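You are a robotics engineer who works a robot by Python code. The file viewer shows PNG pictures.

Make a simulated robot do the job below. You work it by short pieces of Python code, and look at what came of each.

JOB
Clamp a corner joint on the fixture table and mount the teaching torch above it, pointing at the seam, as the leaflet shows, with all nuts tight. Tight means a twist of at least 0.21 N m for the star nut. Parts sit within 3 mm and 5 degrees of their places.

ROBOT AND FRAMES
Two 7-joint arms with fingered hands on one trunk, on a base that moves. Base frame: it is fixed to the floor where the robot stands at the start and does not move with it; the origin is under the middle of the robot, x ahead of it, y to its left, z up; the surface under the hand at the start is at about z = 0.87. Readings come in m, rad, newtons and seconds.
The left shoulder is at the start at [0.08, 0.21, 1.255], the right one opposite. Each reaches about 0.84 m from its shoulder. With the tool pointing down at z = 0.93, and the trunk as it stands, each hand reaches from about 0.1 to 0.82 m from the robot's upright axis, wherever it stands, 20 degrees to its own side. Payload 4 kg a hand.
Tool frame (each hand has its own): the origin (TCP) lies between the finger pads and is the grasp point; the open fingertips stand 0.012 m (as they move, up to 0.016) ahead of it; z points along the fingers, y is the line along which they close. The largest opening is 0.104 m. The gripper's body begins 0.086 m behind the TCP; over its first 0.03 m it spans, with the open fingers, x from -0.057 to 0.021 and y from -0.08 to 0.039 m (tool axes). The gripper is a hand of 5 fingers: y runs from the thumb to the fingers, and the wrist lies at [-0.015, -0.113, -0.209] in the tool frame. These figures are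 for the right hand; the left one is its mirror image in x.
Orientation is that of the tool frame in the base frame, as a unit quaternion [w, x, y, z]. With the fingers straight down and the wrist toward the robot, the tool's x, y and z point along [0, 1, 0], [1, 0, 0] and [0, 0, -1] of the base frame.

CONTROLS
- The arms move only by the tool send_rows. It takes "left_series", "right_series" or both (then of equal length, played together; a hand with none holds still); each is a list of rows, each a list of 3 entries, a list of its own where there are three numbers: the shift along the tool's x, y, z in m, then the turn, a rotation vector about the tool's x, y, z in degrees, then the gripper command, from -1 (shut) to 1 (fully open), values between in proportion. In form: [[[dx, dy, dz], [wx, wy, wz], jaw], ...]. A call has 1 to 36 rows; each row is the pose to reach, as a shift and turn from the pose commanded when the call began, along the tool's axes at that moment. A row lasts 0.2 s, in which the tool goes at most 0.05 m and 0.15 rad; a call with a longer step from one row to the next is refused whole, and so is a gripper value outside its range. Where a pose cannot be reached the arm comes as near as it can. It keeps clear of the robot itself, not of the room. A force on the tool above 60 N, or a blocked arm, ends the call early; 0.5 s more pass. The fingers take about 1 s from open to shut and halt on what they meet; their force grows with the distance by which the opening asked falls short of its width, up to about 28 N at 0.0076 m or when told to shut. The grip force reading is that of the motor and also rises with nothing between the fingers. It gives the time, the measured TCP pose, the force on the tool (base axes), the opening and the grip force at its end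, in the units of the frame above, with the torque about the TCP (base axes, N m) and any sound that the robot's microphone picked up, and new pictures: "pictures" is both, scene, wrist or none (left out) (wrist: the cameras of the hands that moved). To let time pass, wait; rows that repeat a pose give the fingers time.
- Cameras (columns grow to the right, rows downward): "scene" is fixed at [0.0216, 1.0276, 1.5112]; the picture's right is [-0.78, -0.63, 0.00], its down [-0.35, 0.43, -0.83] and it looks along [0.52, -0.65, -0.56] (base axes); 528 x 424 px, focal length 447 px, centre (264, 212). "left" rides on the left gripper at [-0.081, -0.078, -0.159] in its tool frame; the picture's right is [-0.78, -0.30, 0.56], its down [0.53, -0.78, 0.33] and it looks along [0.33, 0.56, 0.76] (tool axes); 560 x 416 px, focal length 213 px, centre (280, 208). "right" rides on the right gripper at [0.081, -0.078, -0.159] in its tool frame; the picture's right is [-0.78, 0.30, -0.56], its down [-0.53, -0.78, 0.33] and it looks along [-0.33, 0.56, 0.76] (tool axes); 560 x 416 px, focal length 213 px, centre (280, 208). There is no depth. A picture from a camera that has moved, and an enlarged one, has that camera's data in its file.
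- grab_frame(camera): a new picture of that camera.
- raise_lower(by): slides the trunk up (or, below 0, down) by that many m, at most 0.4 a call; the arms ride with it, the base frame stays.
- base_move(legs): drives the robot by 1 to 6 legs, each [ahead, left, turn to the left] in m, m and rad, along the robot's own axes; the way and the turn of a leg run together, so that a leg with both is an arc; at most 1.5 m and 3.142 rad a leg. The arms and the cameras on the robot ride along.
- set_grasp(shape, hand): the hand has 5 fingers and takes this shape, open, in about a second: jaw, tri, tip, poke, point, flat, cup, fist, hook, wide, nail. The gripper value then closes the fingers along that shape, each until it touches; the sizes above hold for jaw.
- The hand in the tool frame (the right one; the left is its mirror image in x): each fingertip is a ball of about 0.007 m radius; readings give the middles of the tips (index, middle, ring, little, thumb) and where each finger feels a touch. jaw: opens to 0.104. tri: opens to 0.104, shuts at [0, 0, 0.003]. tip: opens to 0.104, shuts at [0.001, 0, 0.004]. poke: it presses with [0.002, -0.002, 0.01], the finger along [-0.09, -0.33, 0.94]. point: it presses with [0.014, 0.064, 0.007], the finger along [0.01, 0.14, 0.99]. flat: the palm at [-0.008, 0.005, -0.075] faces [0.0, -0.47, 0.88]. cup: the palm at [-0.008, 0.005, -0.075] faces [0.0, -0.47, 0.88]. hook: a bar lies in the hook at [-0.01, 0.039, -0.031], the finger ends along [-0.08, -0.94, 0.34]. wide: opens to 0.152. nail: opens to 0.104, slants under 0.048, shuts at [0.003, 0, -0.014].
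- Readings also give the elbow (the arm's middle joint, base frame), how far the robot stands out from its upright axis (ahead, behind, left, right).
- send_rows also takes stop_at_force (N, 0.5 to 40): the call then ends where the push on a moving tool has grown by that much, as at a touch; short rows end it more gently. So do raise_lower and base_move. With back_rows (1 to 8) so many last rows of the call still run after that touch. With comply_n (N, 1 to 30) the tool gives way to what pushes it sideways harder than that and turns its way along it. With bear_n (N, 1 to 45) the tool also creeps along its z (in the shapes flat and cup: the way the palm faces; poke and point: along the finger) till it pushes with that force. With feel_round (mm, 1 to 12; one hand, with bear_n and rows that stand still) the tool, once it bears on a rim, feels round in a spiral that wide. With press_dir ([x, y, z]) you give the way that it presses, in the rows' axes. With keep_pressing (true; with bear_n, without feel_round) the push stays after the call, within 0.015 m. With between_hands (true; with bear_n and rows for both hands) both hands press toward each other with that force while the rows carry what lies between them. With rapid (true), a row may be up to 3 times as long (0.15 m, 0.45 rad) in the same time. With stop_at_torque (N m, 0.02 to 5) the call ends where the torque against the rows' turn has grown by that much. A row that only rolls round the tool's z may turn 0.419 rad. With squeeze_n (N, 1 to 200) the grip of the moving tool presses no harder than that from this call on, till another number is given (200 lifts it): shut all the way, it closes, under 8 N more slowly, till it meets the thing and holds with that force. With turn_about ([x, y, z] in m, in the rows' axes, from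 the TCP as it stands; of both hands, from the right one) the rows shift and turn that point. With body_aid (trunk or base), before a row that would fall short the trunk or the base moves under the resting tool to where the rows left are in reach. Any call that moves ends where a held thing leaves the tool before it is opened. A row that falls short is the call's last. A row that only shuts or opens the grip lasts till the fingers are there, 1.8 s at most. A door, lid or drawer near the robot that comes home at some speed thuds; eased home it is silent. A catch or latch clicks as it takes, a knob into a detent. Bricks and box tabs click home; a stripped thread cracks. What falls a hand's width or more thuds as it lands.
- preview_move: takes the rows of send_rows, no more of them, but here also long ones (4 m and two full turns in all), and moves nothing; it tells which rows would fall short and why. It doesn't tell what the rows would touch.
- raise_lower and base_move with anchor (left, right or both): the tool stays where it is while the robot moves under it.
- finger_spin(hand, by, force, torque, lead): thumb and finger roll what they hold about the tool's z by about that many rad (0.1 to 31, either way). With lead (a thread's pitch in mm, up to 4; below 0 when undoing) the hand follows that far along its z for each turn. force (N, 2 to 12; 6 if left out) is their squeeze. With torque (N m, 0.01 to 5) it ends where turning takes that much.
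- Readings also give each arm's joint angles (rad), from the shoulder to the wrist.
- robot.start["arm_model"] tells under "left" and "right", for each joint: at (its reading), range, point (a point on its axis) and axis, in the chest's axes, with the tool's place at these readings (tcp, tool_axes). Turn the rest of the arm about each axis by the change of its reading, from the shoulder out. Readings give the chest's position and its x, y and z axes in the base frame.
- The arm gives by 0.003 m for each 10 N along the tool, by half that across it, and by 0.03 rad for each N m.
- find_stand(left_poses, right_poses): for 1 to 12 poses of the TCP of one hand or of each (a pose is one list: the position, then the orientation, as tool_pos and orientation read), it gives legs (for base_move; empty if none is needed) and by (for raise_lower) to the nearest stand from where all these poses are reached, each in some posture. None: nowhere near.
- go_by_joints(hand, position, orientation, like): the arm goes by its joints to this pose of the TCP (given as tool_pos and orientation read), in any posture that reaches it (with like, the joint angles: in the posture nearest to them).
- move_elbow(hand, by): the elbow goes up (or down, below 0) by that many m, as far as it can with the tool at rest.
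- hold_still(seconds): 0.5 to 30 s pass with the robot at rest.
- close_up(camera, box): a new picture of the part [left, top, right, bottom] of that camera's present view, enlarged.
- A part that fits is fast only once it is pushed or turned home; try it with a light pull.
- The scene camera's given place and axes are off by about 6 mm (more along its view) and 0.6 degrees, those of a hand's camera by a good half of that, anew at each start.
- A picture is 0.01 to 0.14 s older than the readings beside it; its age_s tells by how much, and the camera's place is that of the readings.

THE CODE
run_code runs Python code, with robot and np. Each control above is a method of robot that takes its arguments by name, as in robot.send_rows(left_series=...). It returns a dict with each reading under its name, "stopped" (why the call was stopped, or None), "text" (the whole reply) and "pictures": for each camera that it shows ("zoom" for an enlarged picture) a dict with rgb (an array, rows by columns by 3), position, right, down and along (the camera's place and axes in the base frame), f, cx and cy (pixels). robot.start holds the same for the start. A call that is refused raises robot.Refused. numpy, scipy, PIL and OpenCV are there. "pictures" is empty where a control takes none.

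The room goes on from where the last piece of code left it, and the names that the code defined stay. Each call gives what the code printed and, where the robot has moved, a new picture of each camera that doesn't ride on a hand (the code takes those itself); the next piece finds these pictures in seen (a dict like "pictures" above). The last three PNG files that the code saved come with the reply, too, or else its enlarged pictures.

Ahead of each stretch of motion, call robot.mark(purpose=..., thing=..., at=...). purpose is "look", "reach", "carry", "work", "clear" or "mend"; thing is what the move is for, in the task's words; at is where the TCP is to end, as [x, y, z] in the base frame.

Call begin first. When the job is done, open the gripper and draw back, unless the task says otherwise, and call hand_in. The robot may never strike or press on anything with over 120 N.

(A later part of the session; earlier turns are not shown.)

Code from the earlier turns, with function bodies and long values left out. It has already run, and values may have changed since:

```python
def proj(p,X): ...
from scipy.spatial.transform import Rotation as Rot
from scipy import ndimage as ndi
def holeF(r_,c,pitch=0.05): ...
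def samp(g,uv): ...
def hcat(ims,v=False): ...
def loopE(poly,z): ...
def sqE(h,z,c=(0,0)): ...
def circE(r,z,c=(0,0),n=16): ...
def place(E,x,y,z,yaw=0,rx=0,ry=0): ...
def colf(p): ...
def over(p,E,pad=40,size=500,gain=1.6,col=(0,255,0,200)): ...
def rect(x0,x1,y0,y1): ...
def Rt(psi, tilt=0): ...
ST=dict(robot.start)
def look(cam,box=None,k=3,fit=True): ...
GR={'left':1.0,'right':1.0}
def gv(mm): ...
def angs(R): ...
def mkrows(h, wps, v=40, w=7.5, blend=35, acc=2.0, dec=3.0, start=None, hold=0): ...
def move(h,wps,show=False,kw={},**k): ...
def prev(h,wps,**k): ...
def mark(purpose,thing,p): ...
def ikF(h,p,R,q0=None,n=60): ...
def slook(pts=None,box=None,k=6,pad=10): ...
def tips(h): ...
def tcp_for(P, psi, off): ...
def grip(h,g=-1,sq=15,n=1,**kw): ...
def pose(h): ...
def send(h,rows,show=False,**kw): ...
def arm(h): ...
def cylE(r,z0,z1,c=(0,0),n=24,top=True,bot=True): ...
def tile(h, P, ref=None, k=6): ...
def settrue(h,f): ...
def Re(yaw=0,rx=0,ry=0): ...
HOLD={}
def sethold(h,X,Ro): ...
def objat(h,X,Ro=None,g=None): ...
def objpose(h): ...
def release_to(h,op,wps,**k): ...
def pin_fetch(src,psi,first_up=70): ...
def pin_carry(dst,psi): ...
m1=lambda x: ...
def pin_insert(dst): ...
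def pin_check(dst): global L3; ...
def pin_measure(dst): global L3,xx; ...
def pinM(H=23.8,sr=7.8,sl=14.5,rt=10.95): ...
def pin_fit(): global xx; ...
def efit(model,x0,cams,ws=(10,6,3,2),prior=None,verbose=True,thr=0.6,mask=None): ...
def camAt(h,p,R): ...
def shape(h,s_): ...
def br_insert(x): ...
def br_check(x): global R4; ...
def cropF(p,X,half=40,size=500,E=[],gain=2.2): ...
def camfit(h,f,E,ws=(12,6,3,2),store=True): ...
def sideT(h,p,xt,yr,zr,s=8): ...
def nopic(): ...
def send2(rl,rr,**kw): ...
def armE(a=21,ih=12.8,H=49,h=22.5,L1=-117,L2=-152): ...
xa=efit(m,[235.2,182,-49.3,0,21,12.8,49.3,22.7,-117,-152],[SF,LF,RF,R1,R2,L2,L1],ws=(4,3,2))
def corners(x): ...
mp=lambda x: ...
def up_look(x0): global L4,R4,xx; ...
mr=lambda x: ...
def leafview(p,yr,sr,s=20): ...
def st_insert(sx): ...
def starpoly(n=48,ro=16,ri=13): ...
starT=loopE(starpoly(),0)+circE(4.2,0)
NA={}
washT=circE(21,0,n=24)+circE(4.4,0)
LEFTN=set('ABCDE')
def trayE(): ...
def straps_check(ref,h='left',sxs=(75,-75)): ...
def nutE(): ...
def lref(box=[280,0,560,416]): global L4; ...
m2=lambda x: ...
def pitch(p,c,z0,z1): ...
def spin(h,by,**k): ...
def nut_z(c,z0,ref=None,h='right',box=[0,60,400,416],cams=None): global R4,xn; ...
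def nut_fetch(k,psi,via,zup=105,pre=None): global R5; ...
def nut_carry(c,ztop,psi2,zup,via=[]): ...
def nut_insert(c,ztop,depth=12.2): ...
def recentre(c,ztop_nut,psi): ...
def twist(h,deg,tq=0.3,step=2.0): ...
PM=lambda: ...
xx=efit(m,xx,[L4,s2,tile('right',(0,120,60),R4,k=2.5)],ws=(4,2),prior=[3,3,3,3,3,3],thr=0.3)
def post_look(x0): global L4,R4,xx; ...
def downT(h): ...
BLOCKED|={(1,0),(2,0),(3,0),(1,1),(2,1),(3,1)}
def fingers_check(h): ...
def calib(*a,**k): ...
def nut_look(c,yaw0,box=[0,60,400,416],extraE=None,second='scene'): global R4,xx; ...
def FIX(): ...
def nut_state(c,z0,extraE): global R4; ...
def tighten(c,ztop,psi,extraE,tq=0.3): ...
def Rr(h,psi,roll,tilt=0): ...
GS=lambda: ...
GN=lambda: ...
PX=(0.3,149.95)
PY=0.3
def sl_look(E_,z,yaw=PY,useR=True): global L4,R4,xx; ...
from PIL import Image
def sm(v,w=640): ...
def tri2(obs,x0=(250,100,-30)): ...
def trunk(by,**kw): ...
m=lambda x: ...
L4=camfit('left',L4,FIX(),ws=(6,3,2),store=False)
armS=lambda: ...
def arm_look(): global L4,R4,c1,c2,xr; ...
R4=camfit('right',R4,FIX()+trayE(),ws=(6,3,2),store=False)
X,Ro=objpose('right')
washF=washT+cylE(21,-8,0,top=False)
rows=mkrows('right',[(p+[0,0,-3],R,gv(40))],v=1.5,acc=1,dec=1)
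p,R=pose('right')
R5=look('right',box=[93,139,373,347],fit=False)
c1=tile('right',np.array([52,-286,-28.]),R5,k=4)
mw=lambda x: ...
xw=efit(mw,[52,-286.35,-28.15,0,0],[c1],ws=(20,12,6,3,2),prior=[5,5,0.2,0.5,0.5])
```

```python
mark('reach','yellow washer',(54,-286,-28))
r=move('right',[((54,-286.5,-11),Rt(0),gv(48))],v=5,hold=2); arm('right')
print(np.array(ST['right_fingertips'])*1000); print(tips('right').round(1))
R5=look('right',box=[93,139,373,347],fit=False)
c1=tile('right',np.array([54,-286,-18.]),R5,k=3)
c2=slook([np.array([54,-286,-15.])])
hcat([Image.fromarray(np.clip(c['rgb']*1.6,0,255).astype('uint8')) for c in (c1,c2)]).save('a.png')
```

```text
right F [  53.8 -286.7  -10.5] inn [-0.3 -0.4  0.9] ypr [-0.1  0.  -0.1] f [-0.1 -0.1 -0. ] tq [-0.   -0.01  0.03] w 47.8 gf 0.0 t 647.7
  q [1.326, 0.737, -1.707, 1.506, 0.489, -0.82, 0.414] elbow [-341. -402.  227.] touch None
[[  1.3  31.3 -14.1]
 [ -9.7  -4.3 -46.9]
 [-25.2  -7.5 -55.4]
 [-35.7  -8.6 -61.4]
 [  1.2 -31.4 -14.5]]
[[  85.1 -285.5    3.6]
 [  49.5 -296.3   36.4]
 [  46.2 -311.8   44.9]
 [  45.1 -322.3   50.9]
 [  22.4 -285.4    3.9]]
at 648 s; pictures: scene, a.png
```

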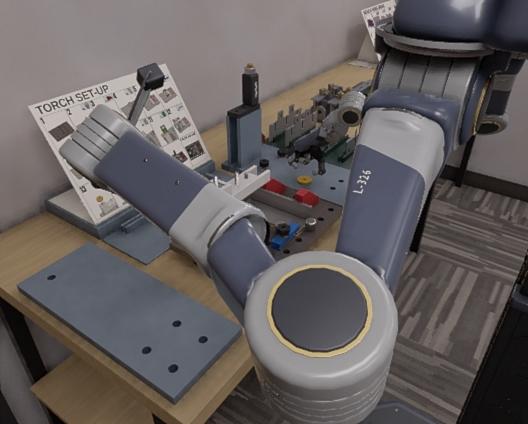

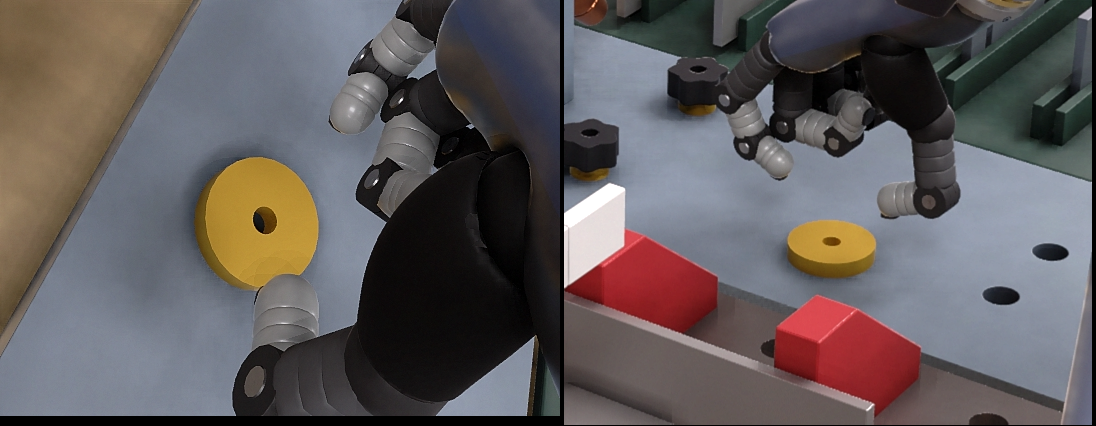

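```python
r=move('right',[((53.1,-287.1,-22),Rt(0),None),((53.1,-287.1,-46),Rt(0),None)],v=3,dec=4,blend=2,kw=dict(stop_at_force=3)); arm('right')
print(tips('right').round(1))
R5=look('right',box=[93,139,373,347],fit=False)
c1=tile('right',np.array([54,-286,-28.]),R5,k=3)
c2=slook([np.array([54,-286,-25.])])
hcat([Image.fromarray(np.clip(c['rgb']*1.6,0,255).astype('uint8')) for c in (c1,c2)]).save('a.png')
```

```text
STOPPED stopped in row 14 (right hand): the force on the tool changed by as much as was asked; the commanded pose now lies on the row's line, as far along as the tool got
  | stopped in row 14 (right hand): the force on the tool changed by as much as was asked; the commanded pose now lies on the row's line, as far along as the tool got
right F [  53.3 -287.8  -43.5]  ypr [-0.2  0.1 -0.1] f [ 0.2 -0.1  1.3] tq [-0.02  0.04  0.02] w 47.9 gf 0.1 t 651.1
  q [1.319, 0.688, -1.723, 1.41, 0.457, -0.735, 0.394] elbow [-346. -392.  217.] touch [None, None, None, None, [-0.0023, -0.0258, -0.0055]]
[[  84.6 -286.6  -29.4]
 [  49.  -297.4    3.4]
 [  45.7 -312.9   11.9]
 [  44.6 -323.4   17.9]
 [  21.9 -286.5  -29.1]]
at 651 s; pictures: scene, a.png
```

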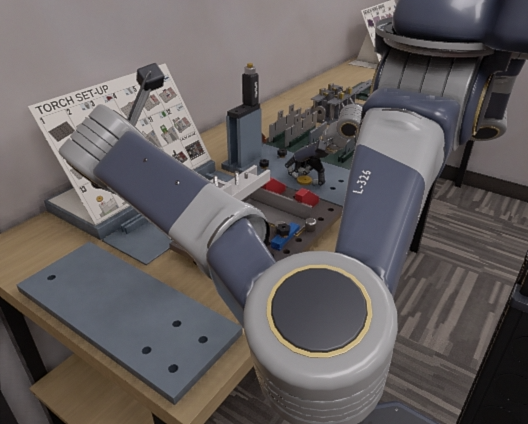

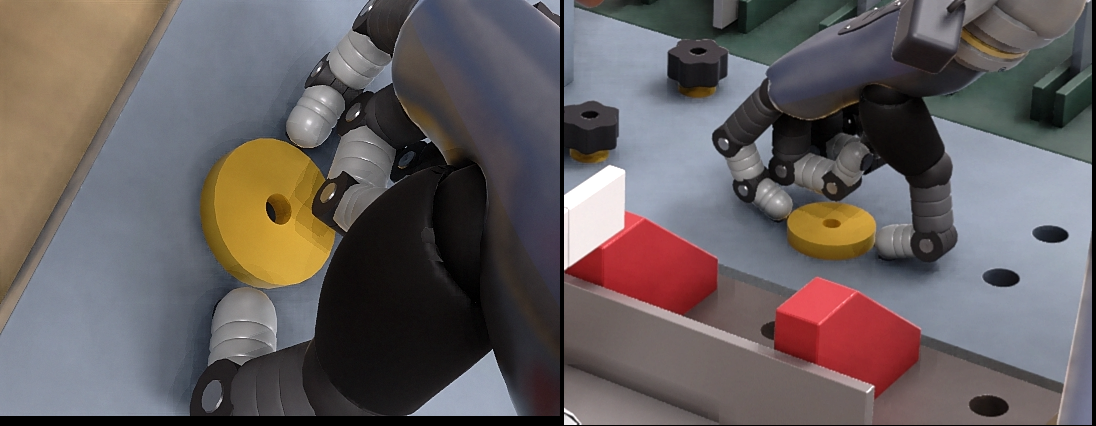

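```python
r=send('right',[[[0,0,0],[0,0,0],-1.0]],squeeze_n=5,bear_n=3); arm('right'); print(tips('right').round(1))
R5=look('right',box=[93,139,373,347],fit=False)
c1=tile('right',np.array([53,-286,-28.]),R5,k=5)
xw=efit(mw,[53,-286,-28.15,0,0],[c1],ws=(12,6,3,2),prior=[3,3,0.3,2,2])
sethold('right',xw[:3],Re(0,*xw[3:5]))
mark('carry','yellow washer',objat('right',(*PX,186),Re(0))[0])
p,R=pose('right')
r=move('right',[(p+[0,0,20],R,None)],v=8,acc=1,dec=1); arm('right')
X,Ro=objpose('right')
R5=look('right',box=[93,139,373,347],fit=False)
c1=tile('right',X,R5,k=5); c2=slook([X])
xw=efit(mw,[*X,0,0],[c1,c2],ws=(16,12,6,3,2),prior=[3,3,2,4,4]); print(X)
hcat([over(c,mw(xw),size=500,gain=1.5,pad=80) for c in (c1,c2)]).save('a.png')
```

```text
right F [  53.1 -286.8  -44.5]  ypr [-0.2  0.2 -0.1] f [-1.1  0.1  2.7] tq [ 0.01 -0.02  0.02] w 37.5 gf 5.0 t 652.7
  q [1.319, 0.684, -1.724, 1.405, 0.456, -0.728, 0.393] elbow [-343. -389.  217.] touch [[0.0022, 0.0214, -0.0118], None, None, None, [0.0024, -0.021, -0.0152]]
[[  78.3 -284.7  -29.2]
 [  48.6 -295.6   11.3]
 [  45.5 -311.3   18.4]
 [  46.3 -323.2   23.9]
 [  27.5 -284.4  -30.2]]
[  53.59 -286.6   -28.02   -0.17   -0.1 ] med px 0.32 n 118
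in hand [  0.17   0.51 -16.45] axis [ 0.002  0.002 -1.   ]
right F [  53.2 -286.8  -25.8] inn [ 0.1  0.  -2.6] ypr [-0.2  0.2 -0.1] f [ 0.4 -0.1 -0.7] tq [ 0.01 -0.01 -0.03] w 36.8 gf 5.0 t 654.0
  q [1.33, 0.703, -1.712, 1.463, 0.469, -0.782, 0.396] elbow [-346. -395.  219.] touch [[0.0005, 0.0201, -0.0144], None, None, None, [0.0017, -0.0199, -0.0137]]
[  52.83 -285.8   -11.4    -0.04   -0.09] med px 0.27 n 155
[  53.6388 -286.5701   -9.304 ]
at 654 s; pictures: scene, a.png
```

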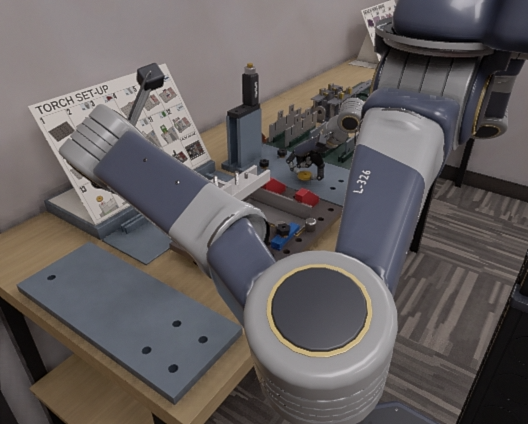

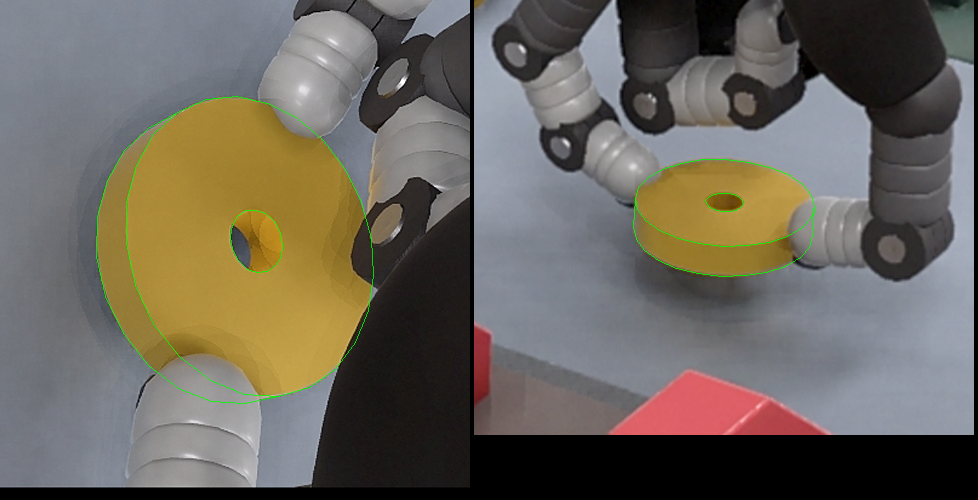

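```python
sethold('right',xw[:3],Re(0,*xw[3:5]))
R0=Re(0)
wps=[objat('right',(50,-270,130),R0),objat('right',(15,-60,235),R0),objat('right',(*PX,232),R0),objat('right',(*PX,210),R0)]
prev('right',wps,v=30,blend=[70,80,14],dec=4,acc=3)
r=move('right',wps,v=30,blend=[70,80,14],dec=4,acc=3,hold=1); arm('right')
XA=[0.0,150.1,128.5,0.15,0.5,0.0]
def wash_look():
    global L4,R4,xw,c1,c2
    R4=look('right'); R4=camfit('right',R4,FIX(),ws=(6,3,2),store=False); settrue('right',R4); X,Ro=objpose('right'); print(X)
    L4=look('left',box=[186,60,560,416]); L4=camfit('left',L4,FIX(),ws=(6,3,2),store=False)
    c1=tile('right',X+[0,0,-12],R4,k=5); c2=tile('left',X+[0,0,-12],L4,k=6)
    xw=efit(mw,[*X,0,0],[c1,c2],ws=(16,12,6,3,2),prior=[3,3,2,4,4])
    hcat([over(c,mw(xw)+place(cylE(4,176,195.5),*PX,0,0)+place(sqE(21,49.4),*XA),size=560,gain=1.5) for c in (c1,c2)]).save('a.png')
wash_look()
```

```text
in hand [  0.94  -0.31 -14.36] axis [-0.001  0.001 -1.   ]
24 every row is in reach
right fingertips at the last pose, as now bent (base frame): [[0.575, 0.516, 1.118], [0.547, 0.503, 1.162], [0.545, 0.487, 1.168], [0.546, 0.475, 1.173], [0.523, 0.513, 1.119]]
right F [ -0.2 148.8 196.3] inn [-1.7 -0.4  1.3] ypr [-0.  -0.   0.1] f [ 0.8  0.2 -1.7] tq [ 0.02 -0.01  0.01] w 36.5 gf 4.5 t 659.8
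  q [-0.223, 1.162, -1.241, 1.466, 0.456, -1.763, 1.405] elbow [-103. -157.  325.] touch [[0.0016, 0.0215, -0.0145], None, None, None, [0.0018, -0.0199, -0.0143]]
gridfit right 9 res 0.02 dpos [ 0.01 -1.3   0.31] drot [ 0.7 -0.5 -0.1]
[-0.11 -0.23  0.47  0.07 -0.04 -0.01] med px 0.23 n 451
true [ -1.1 147.9 196. ] shift [-0.9 -0.8 -0.3] [ 0.2  -0.21  0.18]
[ -1.3607 148.8353 210.3771]
gridfit left 8 res 0.02 dpos [0.15 0.67 0.16] drot [0.9 1.  1.2]
[ 1.16 -0.27 -0.06  0.02  0.18 -0.04] med px 0.3 n 448
[ -2.04 149.6  212.32   0.92  -1.4 ] med px 0.49 n 168
at 660 s; pictures: scene, a.png
```

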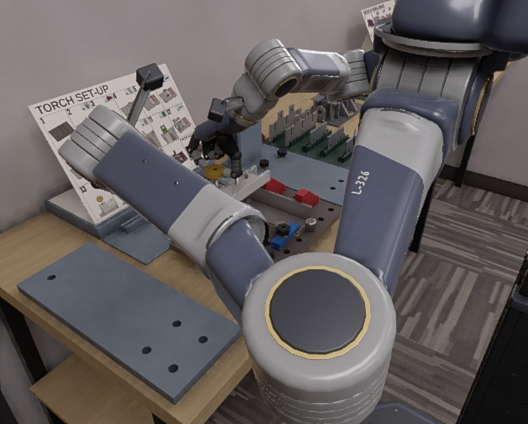

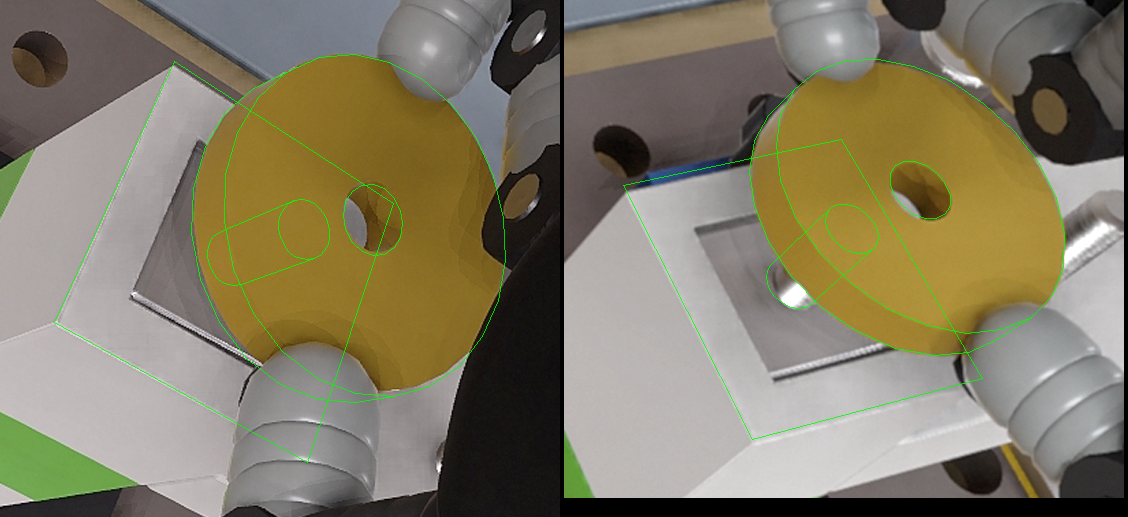

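```python
AE=armE(*xa[4:])
c1b=tile('right',np.array([0,140,165.]),R4,k=3.2); c2b=tile('left',np.array([0,110,165.]),L4,k=4)
ma=lambda x: place(AE,*x[:6])
XA=efit(ma,XA,[c1b,c2b],ws=(6,3,2),prior=[2,2,2,2,2,2])
for cs in ([c1],[c2],[c1,c2]):
    xw_=efit(mw,[-1.4,148.8,210.4,0,0],cs,ws=(20,16,12,6,3,2),prior=[3,3,2,4,4])
xw=xw_
hcat([hcat([over(c,mw(xw),size=480,gain=1.5) for c in (c1,c2)]),hcat([over(c,ma(XA)+place(sqE(12.15,176),*PX,0,PY),size=480,gain=1.5) for c in (c1b,c2b)])],v=True).save('a.png')
```

```text
[ -0.79 150.12 128.1    0.36   0.41   0.47] med px 0.42 n 367
[ -3.03 151.05 211.12  -7.61  -6.86] med px 0.5 n 86
[ -1.84 148.6  210.97   0.54  -0.95] med px 0.24 n 111
[ -2.13 149.65 212.32   0.87  -1.48] med px 0.45 n 174
at 660 s; pictures: a.png
```

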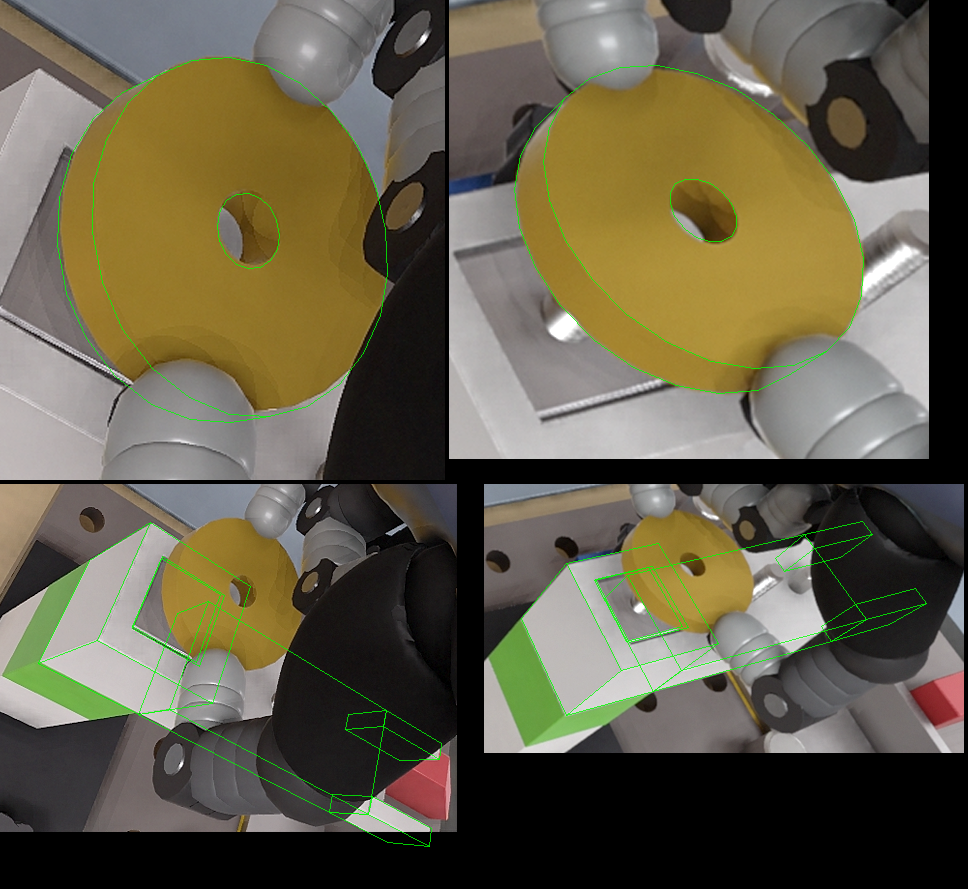

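```python
outs=[]
for cs,pr in (([c1],[1,1,1,0.5,0.5]),([c1,c2],[1,1,1,2,2])):
    xw_=efit(mw,[-1.8,148.7,210.7,0.3,-0.5],cs,ws=(6,4,3,2),prior=pr); outs+= [over(c,mw(xw_),size=400,gain=1.5) for c in cs]
hcat(outs).save('a.png')
print(c1['position']*1000,c2['position']*1000, R4['position']*1000)
```

```text
[ -0.92 149.02 211.06   0.37  -0.42] med px 0.3 n 101
[ -2.   149.54 212.2    0.8   -1.51] med px 0.46 n 172
[-80.4421 226.748  357.15  ] [-77.948  336.5592 432.2543] [-80.4421 226.748  357.15  ]
at 660 s; pictures: a.png
```

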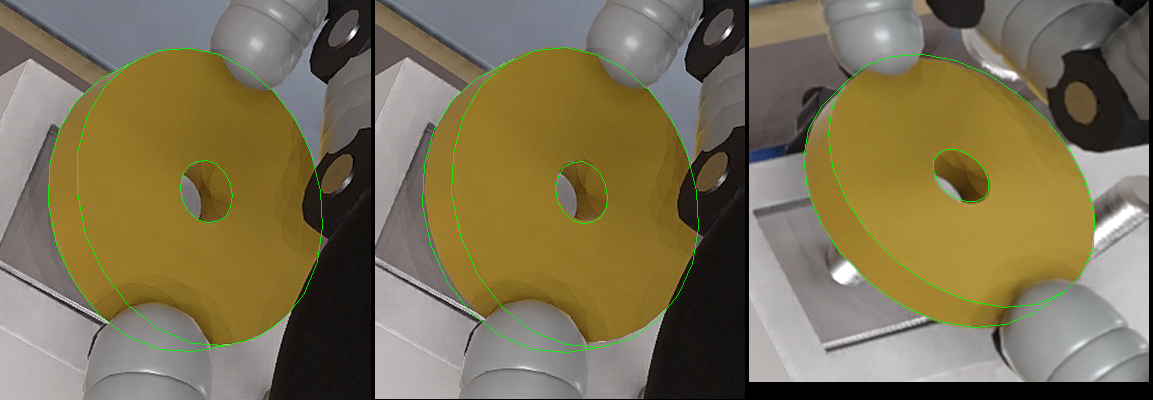

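```python
def FIX(): return loopE(rect(-125,125,-175,175),0)+sum([circE(8,0,holeF(r_,c)[:2]*1000) for r_ in range(5) for c in range(7) if (r_,c) not in BLOCKED],[])
topE=lambda x: place(sqE(20.92,0)+sqE(12.71,0),x[0],x[1],177.6,x[2])
for c in (c1,c2,c1b,c2b):
    efit(topE,[0,150,0.3],[c],ws=(8,5,3,2),prior=[2,2,1])
print(L4.keys())
L4=look('left',box=[186,60,560,416]); L4=camfit('left',L4,FIX(),ws=(6,3,2),store=False)
R4=look('right'); R4=camfit('right',R4,FIX(),ws=(6,3,2),store=False)
X=np.array([-1,149,211.]); c1=tile('right',X+[0,0,-12],R4,k=5); c2=tile('left',X+[0,0,-12],L4,k=6)
for c in (c1,c2):
    efit(topE,[0,150,0.3],[c],ws=(8,5,3,2),prior=[2,2,1]); efit(mw,[-1.3,148.9,211,0.3,-0.5],[c],ws=(6,4,3,2),prior=[1,1,0.3,0.5,0.5])
xw=efit(mw,[-1.3,148.9,211,0.3,-0.5],[c1,c2],ws=(6,4,3,2),prior=[1,1,1,1,1])
xb=efit(lambda x: place(sqE(20.92,0)+sqE(12.71,0),*x[:4]),[0,150,177.6,0.3],[c1,c2],ws=(8,5,3,2),prior=[2,2,2,1])
hcat([over(c,mw(xw)+place(sqE(20.92,0)+sqE(12.71,0),*xb)+circE(4,176,PX),size=560,gain=1.5) for c in (c1,c2)]).save('a.png')
```

```text
[  0.22 149.65   0.34] med px 0.32 n 108
[ -0.41 149.78   0.3 ] med px 0.12 n 102
[  0.29 149.72   0.18] med px 0.18 n 70
[ -0.38 149.81   0.3 ] med px 0.19 n 71
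dict_keys(['position', 'right', 'down', 'along', 'f', 'cx', 'cy', 'age_s', 'rgb', 'g', 'nom', 'cf'])
gridfit left 8 res 0.03 dpos [0.14 0.63 0.16] drot [1.  1.  1.2]
[ 0.35  0.2  -0.45 -0.08  0.04 -0.01] med px 0.27 n 292
gridfit right 9 res 0.02 dpos [ 0.04 -1.32  0.36] drot [ 0.8 -0.4 -0. ]
[ 0.1   0.05 -0.05 -0.01  0.01 -0.01] med px 0.12 n 276
[  0.19 149.27   0.54] med px 0.3 n 101
[ -0.95 148.58 211.18   0.42  -0.76] med px 0.31 n 104
[  0.17 149.3    0.25] med px 0.13 n 97
[ -1.23 148.15 211.09   0.54  -0.79] med px 0.31 n 112
[ -1.46 148.9  211.99   0.81  -0.65] med px 0.3 n 200
[  0.26 149.16 177.37   0.35] med px 0.19 n 200
at 660 s; pictures: a.png
```

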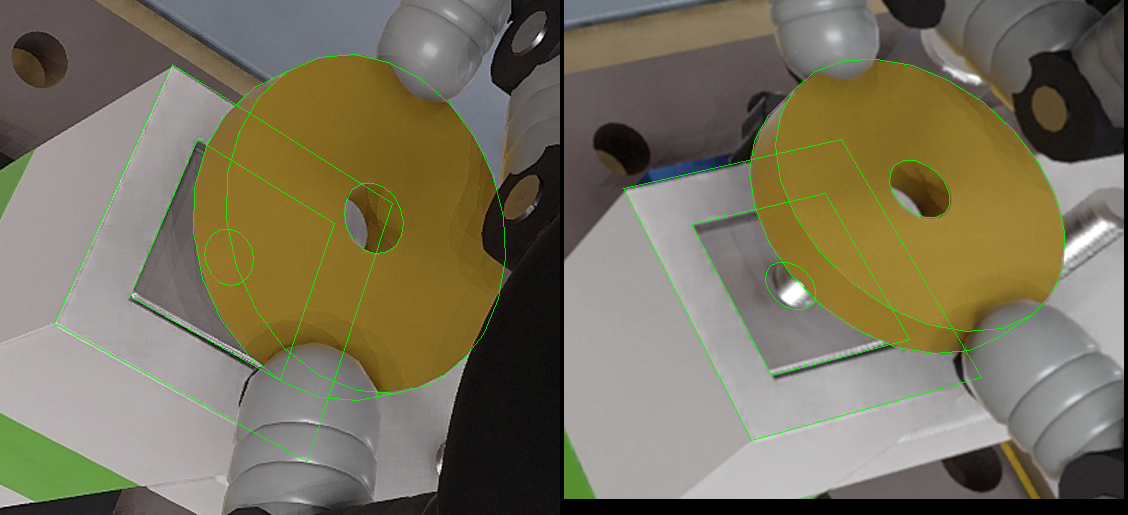

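```python
settrue('right',R4)
sethold('right',[-1.3,148.75,211.7],Re(0,0.6,-0.6)); SP=(0.3,149.8)
r=move('right',[objat('right',(*SP,207),Re(0)),objat('right',(*SP,184),Re(0))],v=1.7,w=1,blend=1,acc=1,dec=3,kw=dict(stop_at_force=2)); arm('right')
print(objpose('right')[0])
def wash_look():
    global L4,R4,xw,c1,c2
    R4=look('right'); R4=camfit('right',R4,FIX(),ws=(6,3,2),store=False); settrue('right',R4); X,Ro=objpose('right'); print(X)
    L4=look('left',box=[186,60,560,416]); L4=camfit('left',L4,FIX(),ws=(6,3,2),store=False)
    c1=tile('right',X+[0,0,-6],R4,k=5); c2=tile('left',X+[0,0,-6],L4,k=6)
    xw=efit(mw,[*X,0,0],[c1,c2],ws=(12,6,3,2),prior=[2,2,2,3,3])
    hcat([over(c,mw(xw)+circE(3,196.5,SP)+place(sqE(20.92,0),*xb),size=560,gain=1.5) for c in (c1,c2)]).save('a.png')
wash_look()
```

```text
true [ -1.3 147.7 196.5] shift [-0.2 -0.3  0.5] [ 0.2  -0.16  0.27]
in hand [  1.15  -0.06 -15.18] axis [-0.006 -0.013 -1.   ]
right F [ -0.  148.5 169.2] inn [-0.4 -0.1  0.6] ypr [ 0.2 -0.7 -0.2] f [-0.1  0.2  0.2] tq [ 0.02 -0.    0.02] w 36.5 gf 4.9 t 663.7
  q [-0.223, 1.115, -1.265, 1.435, 0.422, -1.712, 1.41] elbow [-110. -162.  309.] touch [[0.0012, 0.0208, -0.013], None, None, None, [0.0021, -0.0204, -0.0136]]
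[  0.095  149.7237 184.3274]
gridfit right 9 res 0.02 dpos [0.01 0.24 0.31] drot [0.3 0.4 0.2]
[-0.02  0.01 -0.06 -0.01 -0.01 -0.  ] med px 0.14 n 265
true [ -0.1 148.6 169.6] shift [-0.1  0.1  0.4] [ 0.19 -0.65 -0.09]
[ -0.0348 149.8156 184.7761]
gridfit left 8 res 0.02 dpos [0.11 0.37 0.36] drot [1.6 1.  1.1]
[ 0.11 -0.31 -0.18  0.02 -0.   -0.01] med px 0.22 n 236
[  0.06 149.77 184.87   0.95   0.06] med px 0.3 n 210
at 664 s; pictures: scene, a.png
```

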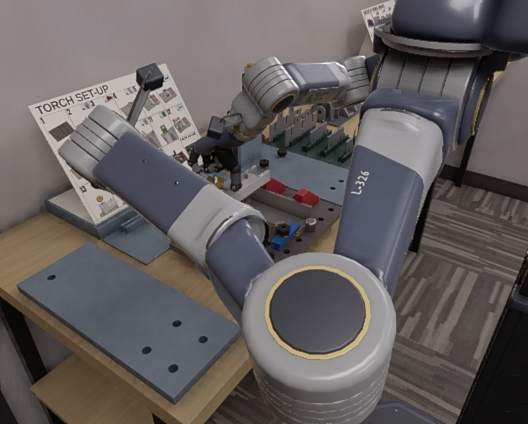

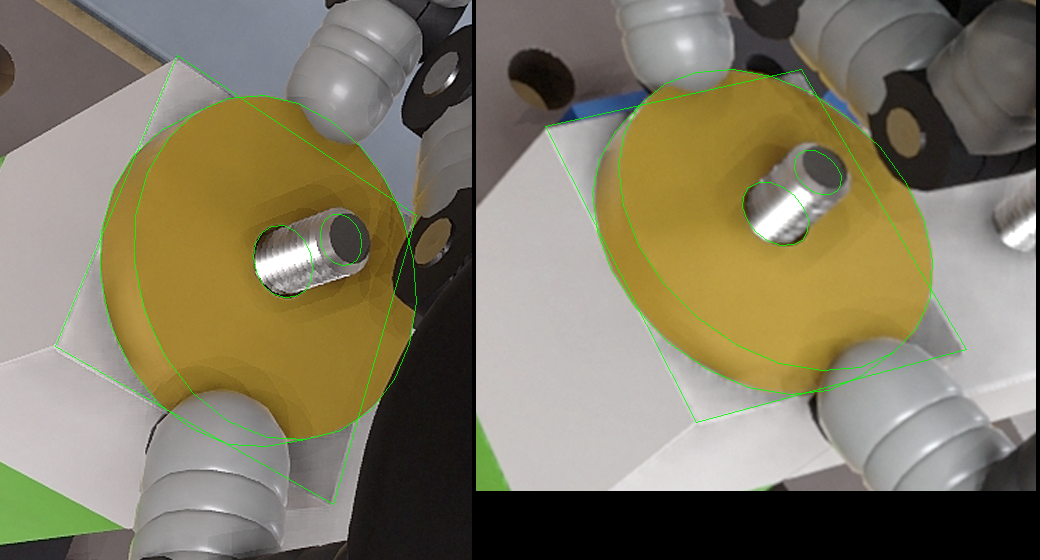

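```python
xs=efit(lambda x: circE(3.0,x[2],x[:2]),[0.3,149.8,197.5],[c1,c2],ws=(8,5,3,2),prior=[2,2,2])
print(NA,LEFTN)
hcat([over(c,circE(3,xs[2],xs[:2])+circE(4.35,xw[2],xw[:2]),size=400,gain=1.5) for c in (c1,c2)]).save('a.png')
```

```text
[  0.48 149.31 197.54] med px 0.26 n 34
{'A': array([ 195.6653, -288.4522,  -13.9115,   -0.8601]), 'B': array([ 127.2009, -276.8973,  -13.9234,  -13.7601]), 'C': array([ 190.9049, -379.6518,  -13.7834,  -21.8899]), 'D': array([ 111.4656, -365.5904,  -13.9367,    2.7813]), 'E': array([  39.4071, -367.7625,  -13.9665,   -1.7211])} {'C', 'A'}
at 664 s; pictures: a.png
```

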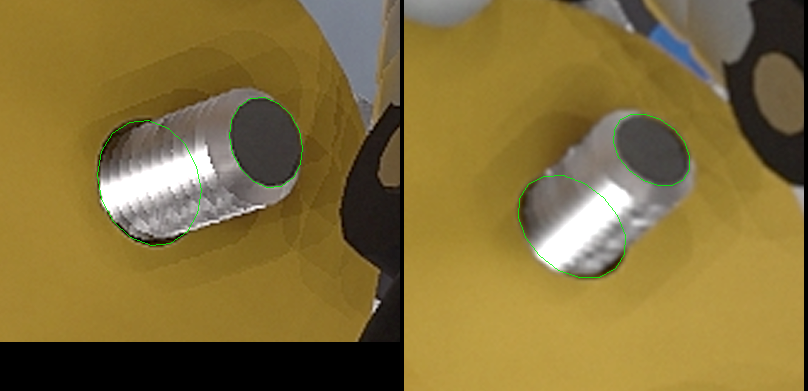

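```python
SP=(0.45,149.4)
for ps in (110,68,38,8,-22,-52):
    q,e,mg,el=ikF('right',np.array([*SP,205.]),Rt(ps),np.array(ST['right_joint angles'])); print(ps,q.round(2),round(e,4),round(mg,2))
q,e,mg,el=ikF('right',np.array([190.9,-379.6,-16.]),Rt(8)); print('C',q.round(2),round(e,4),round(mg,2))
p,R=pose('right')
mark('clear','yellow washer',p+[0,-20,70])
r=send('right',[[[0,0,0],[0,0,0],gv(48)]])
r=move('right',[(p+[0,0,45],R,None),(p+[8,-40,72],Rt(2),None)],v=22,blend=20)
shape('right','tip')
nut_fetch('C',8.1,via=[((130,-300,150),8.1,gv(42))],pre=[((50,-60,235),5,gv(60))])
sm(look('right',k=2,fit=False),700).save('a.png')
```

```text
110 [-0.03  1.26 -1.16  1.09  1.61 -1.36 -0.92] 0.0 0.65
68 [ 0.09  1.21 -1.28  1.46  1.12 -1.16  0.09] 0.0 0.84
38 [ 0.03  1.29 -1.4   1.56  0.8  -1.29  0.85] 0.0 0.71
8 [-0.14  1.45 -1.56  1.49  0.81 -1.52  1.5 ] 0.0 0.49
-22 [-0.34  1.59 -1.72  1.26  1.04 -1.7   1.98] 0.0 0.31
-52 [-0.53  1.63 -1.84  0.92  1.31 -1.85  2.31] 0.0 0.16
C [ 0.62  0.84 -0.57  0.61  0.78 -0.81 -0.61] 0.0 0.58
right F [ -0.1 148.5 169.5] inn [ 0.  -0.3 -0.2] ypr [ 0.2 -0.7 -0.1] f [0.2 0.1 0.2] tq [-0.04 -0.02 -0.03] w 47.4 gf 0.1 t 665.0
right F [  7.7 109.1 241.8] inn [-0.2  0.9  0.5] ypr [ 1.8 -0.1 -0.2] f [-0.9 -0.7 -0.5] tq [ 0.04 -0.01 -0.02] w 47.4 gf 0.0 t 666.8
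right F [  7.6 109.2 241.9] inn [-0.3  0.2  0.1] ypr [ 1.7 -0.2 -0.4] f [ 0.1 -0.   0.8] tq [0.01 0.02 0.  ] w 96.7 gf 0.1 t 667.7
[[-0.0002, 0.0562, 0.0028], [-0.0085, -0.0039, -0.0481], [-0.0249, -0.0079, -0.0552], [-0.0356, -0.009, -0.0617], [-0.0002, -0.0583, 0.0019]]
right F [ 193.5 -378.5  -15.4] inn [3.6 1.3 0.6] ypr [8.3 0.  0. ] f [-0.2 -0.3  0.2] tq [-0.03  0.01  0.01] w 41.3 gf 0.1 t 673.7
  q [0.738, 0.942, -1.103, 0.611, 1.155, -0.695, -0.499] elbow [-208. -375.  263.] touch None
[ 0.48  0.83  0.64 -0.03  0.03  0.01] med px 0.29 n 120
true [ 193.1 -379.5  -16.1] shift [-0.5 -0.9 -0.7] [ 8.24  0.02 -0.05]
nut in tool [ 0.1 -2.2 -2.2]
right F [ 193.1 -378.9  -15.8] inn [0.1 1.2 0.7] ypr [ 8.2 -0.  -0. ] f [0.3 0.  0.3] tq [ 0.03 -0.01  0.02] w 28.2 gf 10.3 t 674.8
  q [0.74, 0.942, -1.105, 0.614, 1.152, -0.696, -0.496] elbow [-211. -371.  263.] touch [[0.0007, 0.0177, 0.0033], None, None, None, [0.0, -0.013, 0.0028]]
in hand [-0.46 -2.3  -1.87] axis [-0.001 -0.    -1.   ]
at 675 s; pictures: scene, a.png
```

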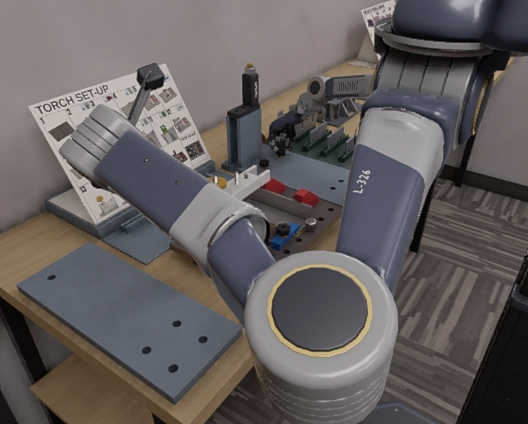

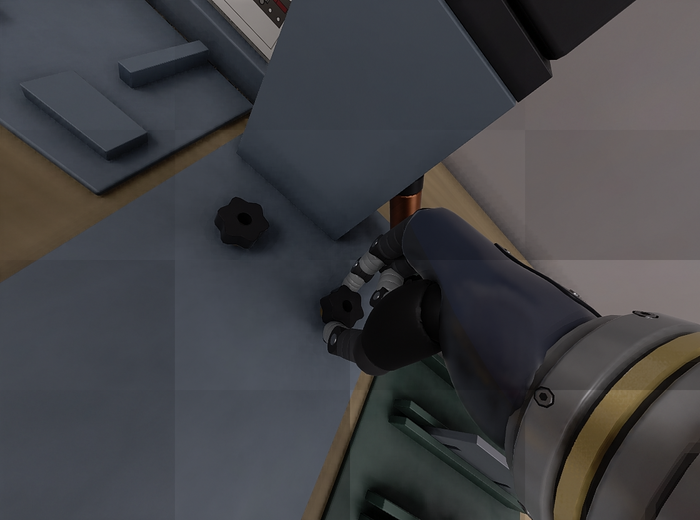

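```python
t,Rr_=HOLD['right']; HOLD['right']=(np.array([0.0,1.0,t[2]]),Rr_)
p,R=pose('right'); psi2=38; Ro=Re(psi2-angs(R)[0])@objpose('right')[1]; ZS=197.5
T=objat('right',(*SP,ZS+22.4+7),Ro); mark('carry','star nut',objat('right',(*SP,ZS+11),Ro)[0])
wps=[((p[0]-4,p[1],45),R),((120,-290,170),Rt(16)),((25,-20,245),Rt(32)),((T[0][0],T[0][1],247),T[1]),T]
prev('right',wps,blend=[35,80,80,16],v=35,dec=4)
r=move('right',wps,blend=[35,80,80,16],v=35,dec=4,hold=1); arm('right')
yaw0=Rot.from_matrix(Ro).as_euler('xyz',degrees=True)[2]
L4=look('left',box=[186,60,560,416]); L4=camfit('left',L4,FIX(),ws=(6,3,2),store=False)
nut_look((*SP,ZS),yaw0,box=None,extraE=FIX(),second='left')
```

```text
24 every row is in reach
right fingertips at the last pose, as now bent (base frame): [[0.564, 0.527, 1.128], [0.551, 0.504, 1.181], [0.56, 0.49, 1.189], [0.566, 0.481, 1.195], [0.534, 0.5, 1.13]]
right F [ -0.8 148.6 225.1] inn [-1.  -0.4  0.2] ypr [38.1  0.  -0.1] f [-0.1  0.1 -0.2] tq [0.01 0.02 0.  ] w 26.3 gf 10.4 t 680.8
  q [0.002, 1.227, -1.253, 1.592, 0.757, -1.415, 0.773] elbow [ -94. -224.  341.] touch [[0.0006, 0.0168, 0.0033], None, None, None, [0.0003, -0.0133, 0.003]]
gridfit left 7 res 0.04 dpos [0.37 0.57 0.14] drot [1.  1.3 0.8]
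[ 0.35  0.23 -0.61 -0.1   0.03 -0.03] med px 0.23 n 332
gridfit right 6 res 0.03 dpos [-0.01  0.12 -0.62] drot [ 0.4  0.4 -1.1]
[ 0.23 -0.17 -0.23  0.02  0.03 -0.02] med px 0.24 n 217
true [ -1.6 148.1 225.5] shift [-0.7 -0.5  0.3] [38.18  0.03 -0.09]
[ -0.7744 148.6826 227.3593]
[ -0.44 148.97 228.29   8.9    0.52   0.8 ] med px 0.43 n 181
at 681 s; pictures: scene, a.png
```

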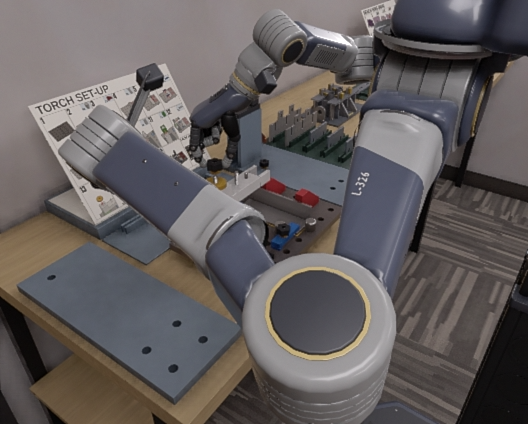

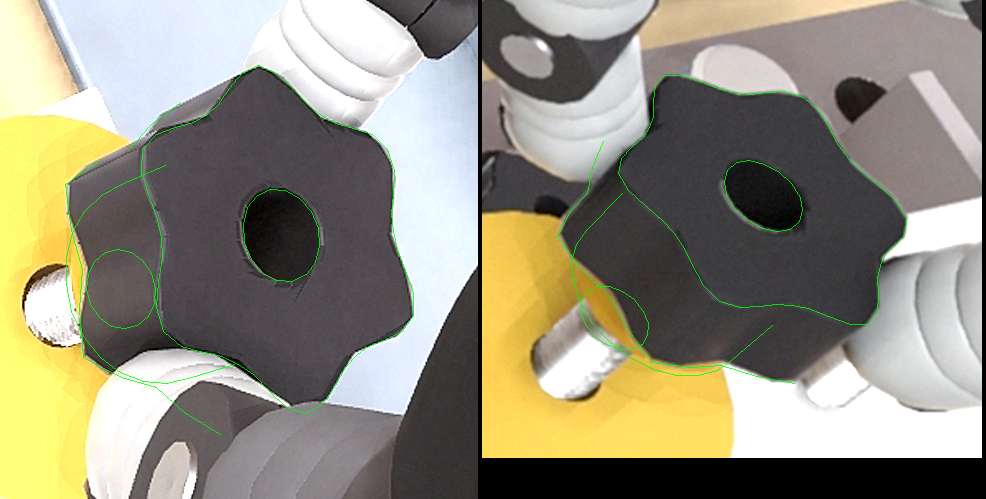

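```python
r=nut_insert(SP,ZS,depth=12.0); print(objpose('right')[0])
nut_look((*SP,ZS),xx[3],box=None,extraE=FIX(),second='left')
```

```text
in hand [ 0.02  1.44 -2.8 ] axis [-0.016  0.008 -1.   ]
STOPPED stopped in row 13 (right hand): the force on the tool changed by as much as was asked; the commanded pose now lies on the row's line, as far along as the tool got
  | stopped in row 13 (right hand): the force on the tool changed by as much as was asked; the commanded pose now lies on the row's line, as far along as the tool got
right F [ -1.  148.7 208.2]  ypr [38.2  0.5 -0.7] f [1.3 0.2 0.1] tq [ 0.06 -0.01 -0.03] w 26.0 gf 9.3 t 683.9
  q [0.003, 1.19, -1.281, 1.592, 0.709, -1.386, 0.78] elbow [ -97. -221.  331.] touch [[-0.0004, 0.0164, 0.0041], None, None, None, [-0.0009, -0.0126, 0.0029]]
[  0.1276 149.5884 211.0343]
gridfit right 7 res 0.08 dpos [-0.32  0.95  0.62] drot [-0.2  0.4 -1.3]
[ 0.07 -0.11 -0.3  -0.01 -0.02 -0.01] med px 0.18 n 185
true [ -1.3 149.2 208.5] shift [-0.4  0.6  0.3] [38.19  0.44 -0.63]
[ -0.2527 150.16   211.3532]
[ -0.17 149.74 211.64  10.34   0.76  -0.44] med px 0.48 n 200
at 684 s; pictures: scene, a.png
```

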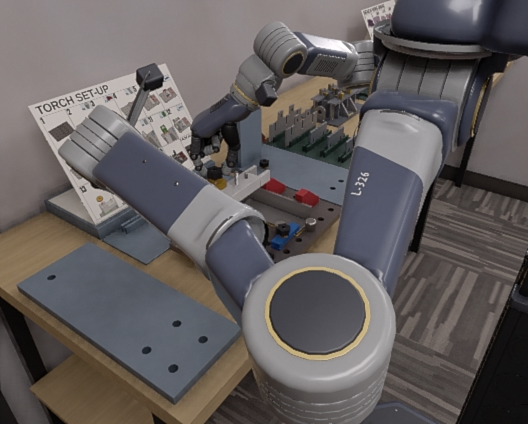

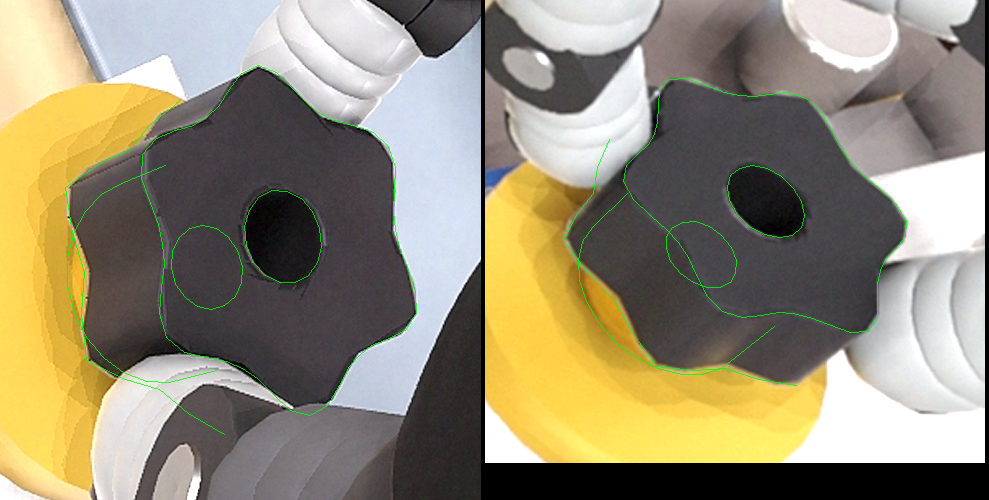

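```python
mark('work','star nut',(*SP,204.5))
r=spin('right',15.5,lead=1.25,force=6); arm('right')
def nut_state2(c,z0,yaw0=None):
    global R4,xx,c1,c2
    R4=look('right'); R4=camfit('right',R4,FIX(),ws=(6,3,2),store=False); settrue('right',R4)
    c1=tile('right',np.array([*c,z0-8]),R4); c2=tile('left',np.array([*c,z0-10]),L4)
    mm=lambda x: place(nutE(),*x[:4]); best=None
    for y0 in (np.arange(0,60,10) if yaw0 is None else [yaw0]):
        x=efit(mm,[*c,z0,y0],[c1,c2],ws=(12,6,3,2),prior=[0.7,0.7,1.5,10],thr=0.35,verbose=False)
        sc=0
        for cc in (c1,c2):
            cf=colf(cc); G=np.sqrt(sum(ndi.gaussian_gradient_magnitude(k_,1.2)**2 for k_ in cf))
            pts=np.array([proj(cc,(e[0]+e[1])/2000) for e in place(starT,*x[:4])]); sc+=np.log(0.2+samp(G,pts)).mean()
        if best is None or sc>best[0]: best=(sc,x)
    xx=best[1]; print('nut',xx.round(2))
    hcat([over(cc,mm(xx),size=500,gain=2.5) for cc in (c1,c2)]).save('a.png')
nut_state2(SP,208.2)
```

```text
| fingers rolled: 15.481 strokes: 21
{'stopped': None, 't': 725.7, 'fingers rolled': 15.481, 'strokes': 21}
right F [ -1.2 148.3 205. ]  ypr [37.7  0.3 -1.1] f [-0.3  0.1  0.2] tq [-0.03 -0.01  0.01] w 31.1 gf 0.1 t 725.7
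  q [0.0, 1.187, -1.288, 1.588, 0.696, -1.389, 0.789] elbow [ -93. -222.  330.] touch None
gridfit right 6 res 0.03 dpos [ 0.32 -0.17  1.11] drot [-0.1  0.8  1.2]
[ 0.1  -0.02 -0.36 -0.02  0.   -0.01] med px 0.23 n 203
true [ -1.5 148.8 205. ] shift [-0.3  0.5  0. ] [37.79  0.35 -1.1 ]
nut [  0.2  149.6  207.44  -3.61]
at 726 s; pictures: scene, a.png
```

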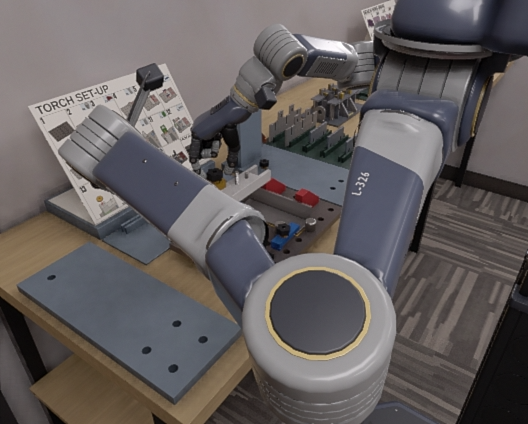

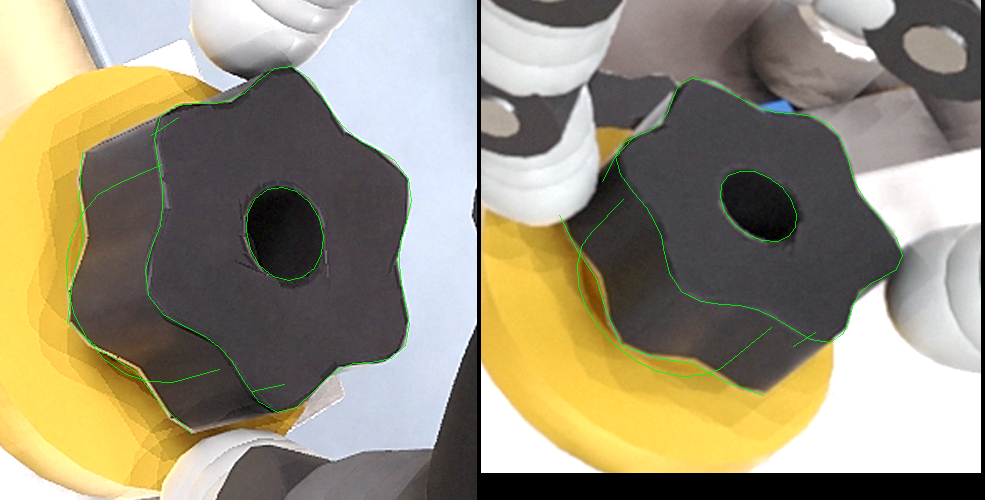

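```python
def tighten2(c,ztop,psi,tq=0.3,deg=60):
    P=tcp_for((*c,ztop-3.0),psi,(0,-0.3,0)); g=gv(38); GR['right']=g
    rows=[[[0,0,0],[0,0,0],g]]+mkrows('right',[(P,psi)],v=4,w=5,acc=1,dec=2,hold=1); send('right',rows)
    grip('right',-1,24); arm('right')
    return twist('right',deg,tq)
r=tighten2((0.3,149.5),207.4,26.4)
print(r['text'][:600])
nut_state2(SP,207.2)
```

```text
right F [  0.4 149.6 204.7] inn [-0.3 -0.   0.7] ypr [26.6 -0.   0. ] f [-0.5 -0.4  0.3] tq [-0.02 -0.01 -0.01] w 36.3 gf 0.0 t 727.3
right F [ -0.  150.1 204.7] inn [-0.9  0.9 -0.1] ypr [26.8  0.   0. ] f [-0.5  0.4  0.2] tq [ 0.01 -0.01  0.02] w 25.2 gf 16.4 t 728.4
  q [-0.054, 1.178, -1.272, 1.571, 0.613, -1.491, 0.983] elbow [ -97. -203.  325.] touch [[-0.0006, 0.0163, 0.004], None, None, None, [-0.0002, -0.0151, 0.0023]]
right F [  0.6 150.1 204.5] inn [ 1.2  0.1 -0.5] ypr [-33.2  -0.    0.1] f [0.7 1.3 0.6] tq [ 0.03 -0.03  0.19] w 22.6 gf 24.5 t 734.9
  q [-0.428, 1.283, -1.243, 1.168, 0.553, -2.014, 1.894] elbow [-105.  -99.  356.] touch [[-0.0001, 0.0148, 0.0036], None, None, None, [-0.0019, -0.0162, 0.0021]]
t: 734.9
left_tool_pos: [0.5415, 0.6512, 1.167]
left_orientation: [0.28, 0.625, 0.682, -0.257]
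left_force: [-0.7, 0.2, 0.8]
left_wrist_torque: [0.01, 0.0, 0.01]
left_grip_width: 0.0588
left_gripper_force: 0.0
left_shape: tri
left_fingertips: [[-0.0089, 0.0359, 0.0037], [0.008, 0.0358, 0.0048], [0.025, -0.0064, -0.0549], [0.0362, -0.0076, -0.0614], [-0.0001, -0.0371, 0.0025]]
left_joint angles: [1.635, 1.309, -1.539, 1.813, 1.936, -0.88, 0.251]
left_elbow: [0.1159, 0.8449, 1.2762]
right_tool_pos: [0.5519, 0.5145, 1.112]
right_orientation: [-0.001, 0.862, 0.507, 0.001]
right_force: [0.6, 1.3, 0.
gridfit right 10 res 0.04 dpos [ 0.29 -1.87  0.37] drot [ 0.   0.5 -1.6]
[-0.19 -0.03  0.03 -0.01 -0.05  0.02] med px 0.12 n 295
true [  0.9 149.1 204. ] shift [ 0.4 -1.  -0.4] [-33.18  -0.05   0.12]
nut [  0.6  149.27 206.83  11.56]
at 735 s; pictures: scene, a.png
```

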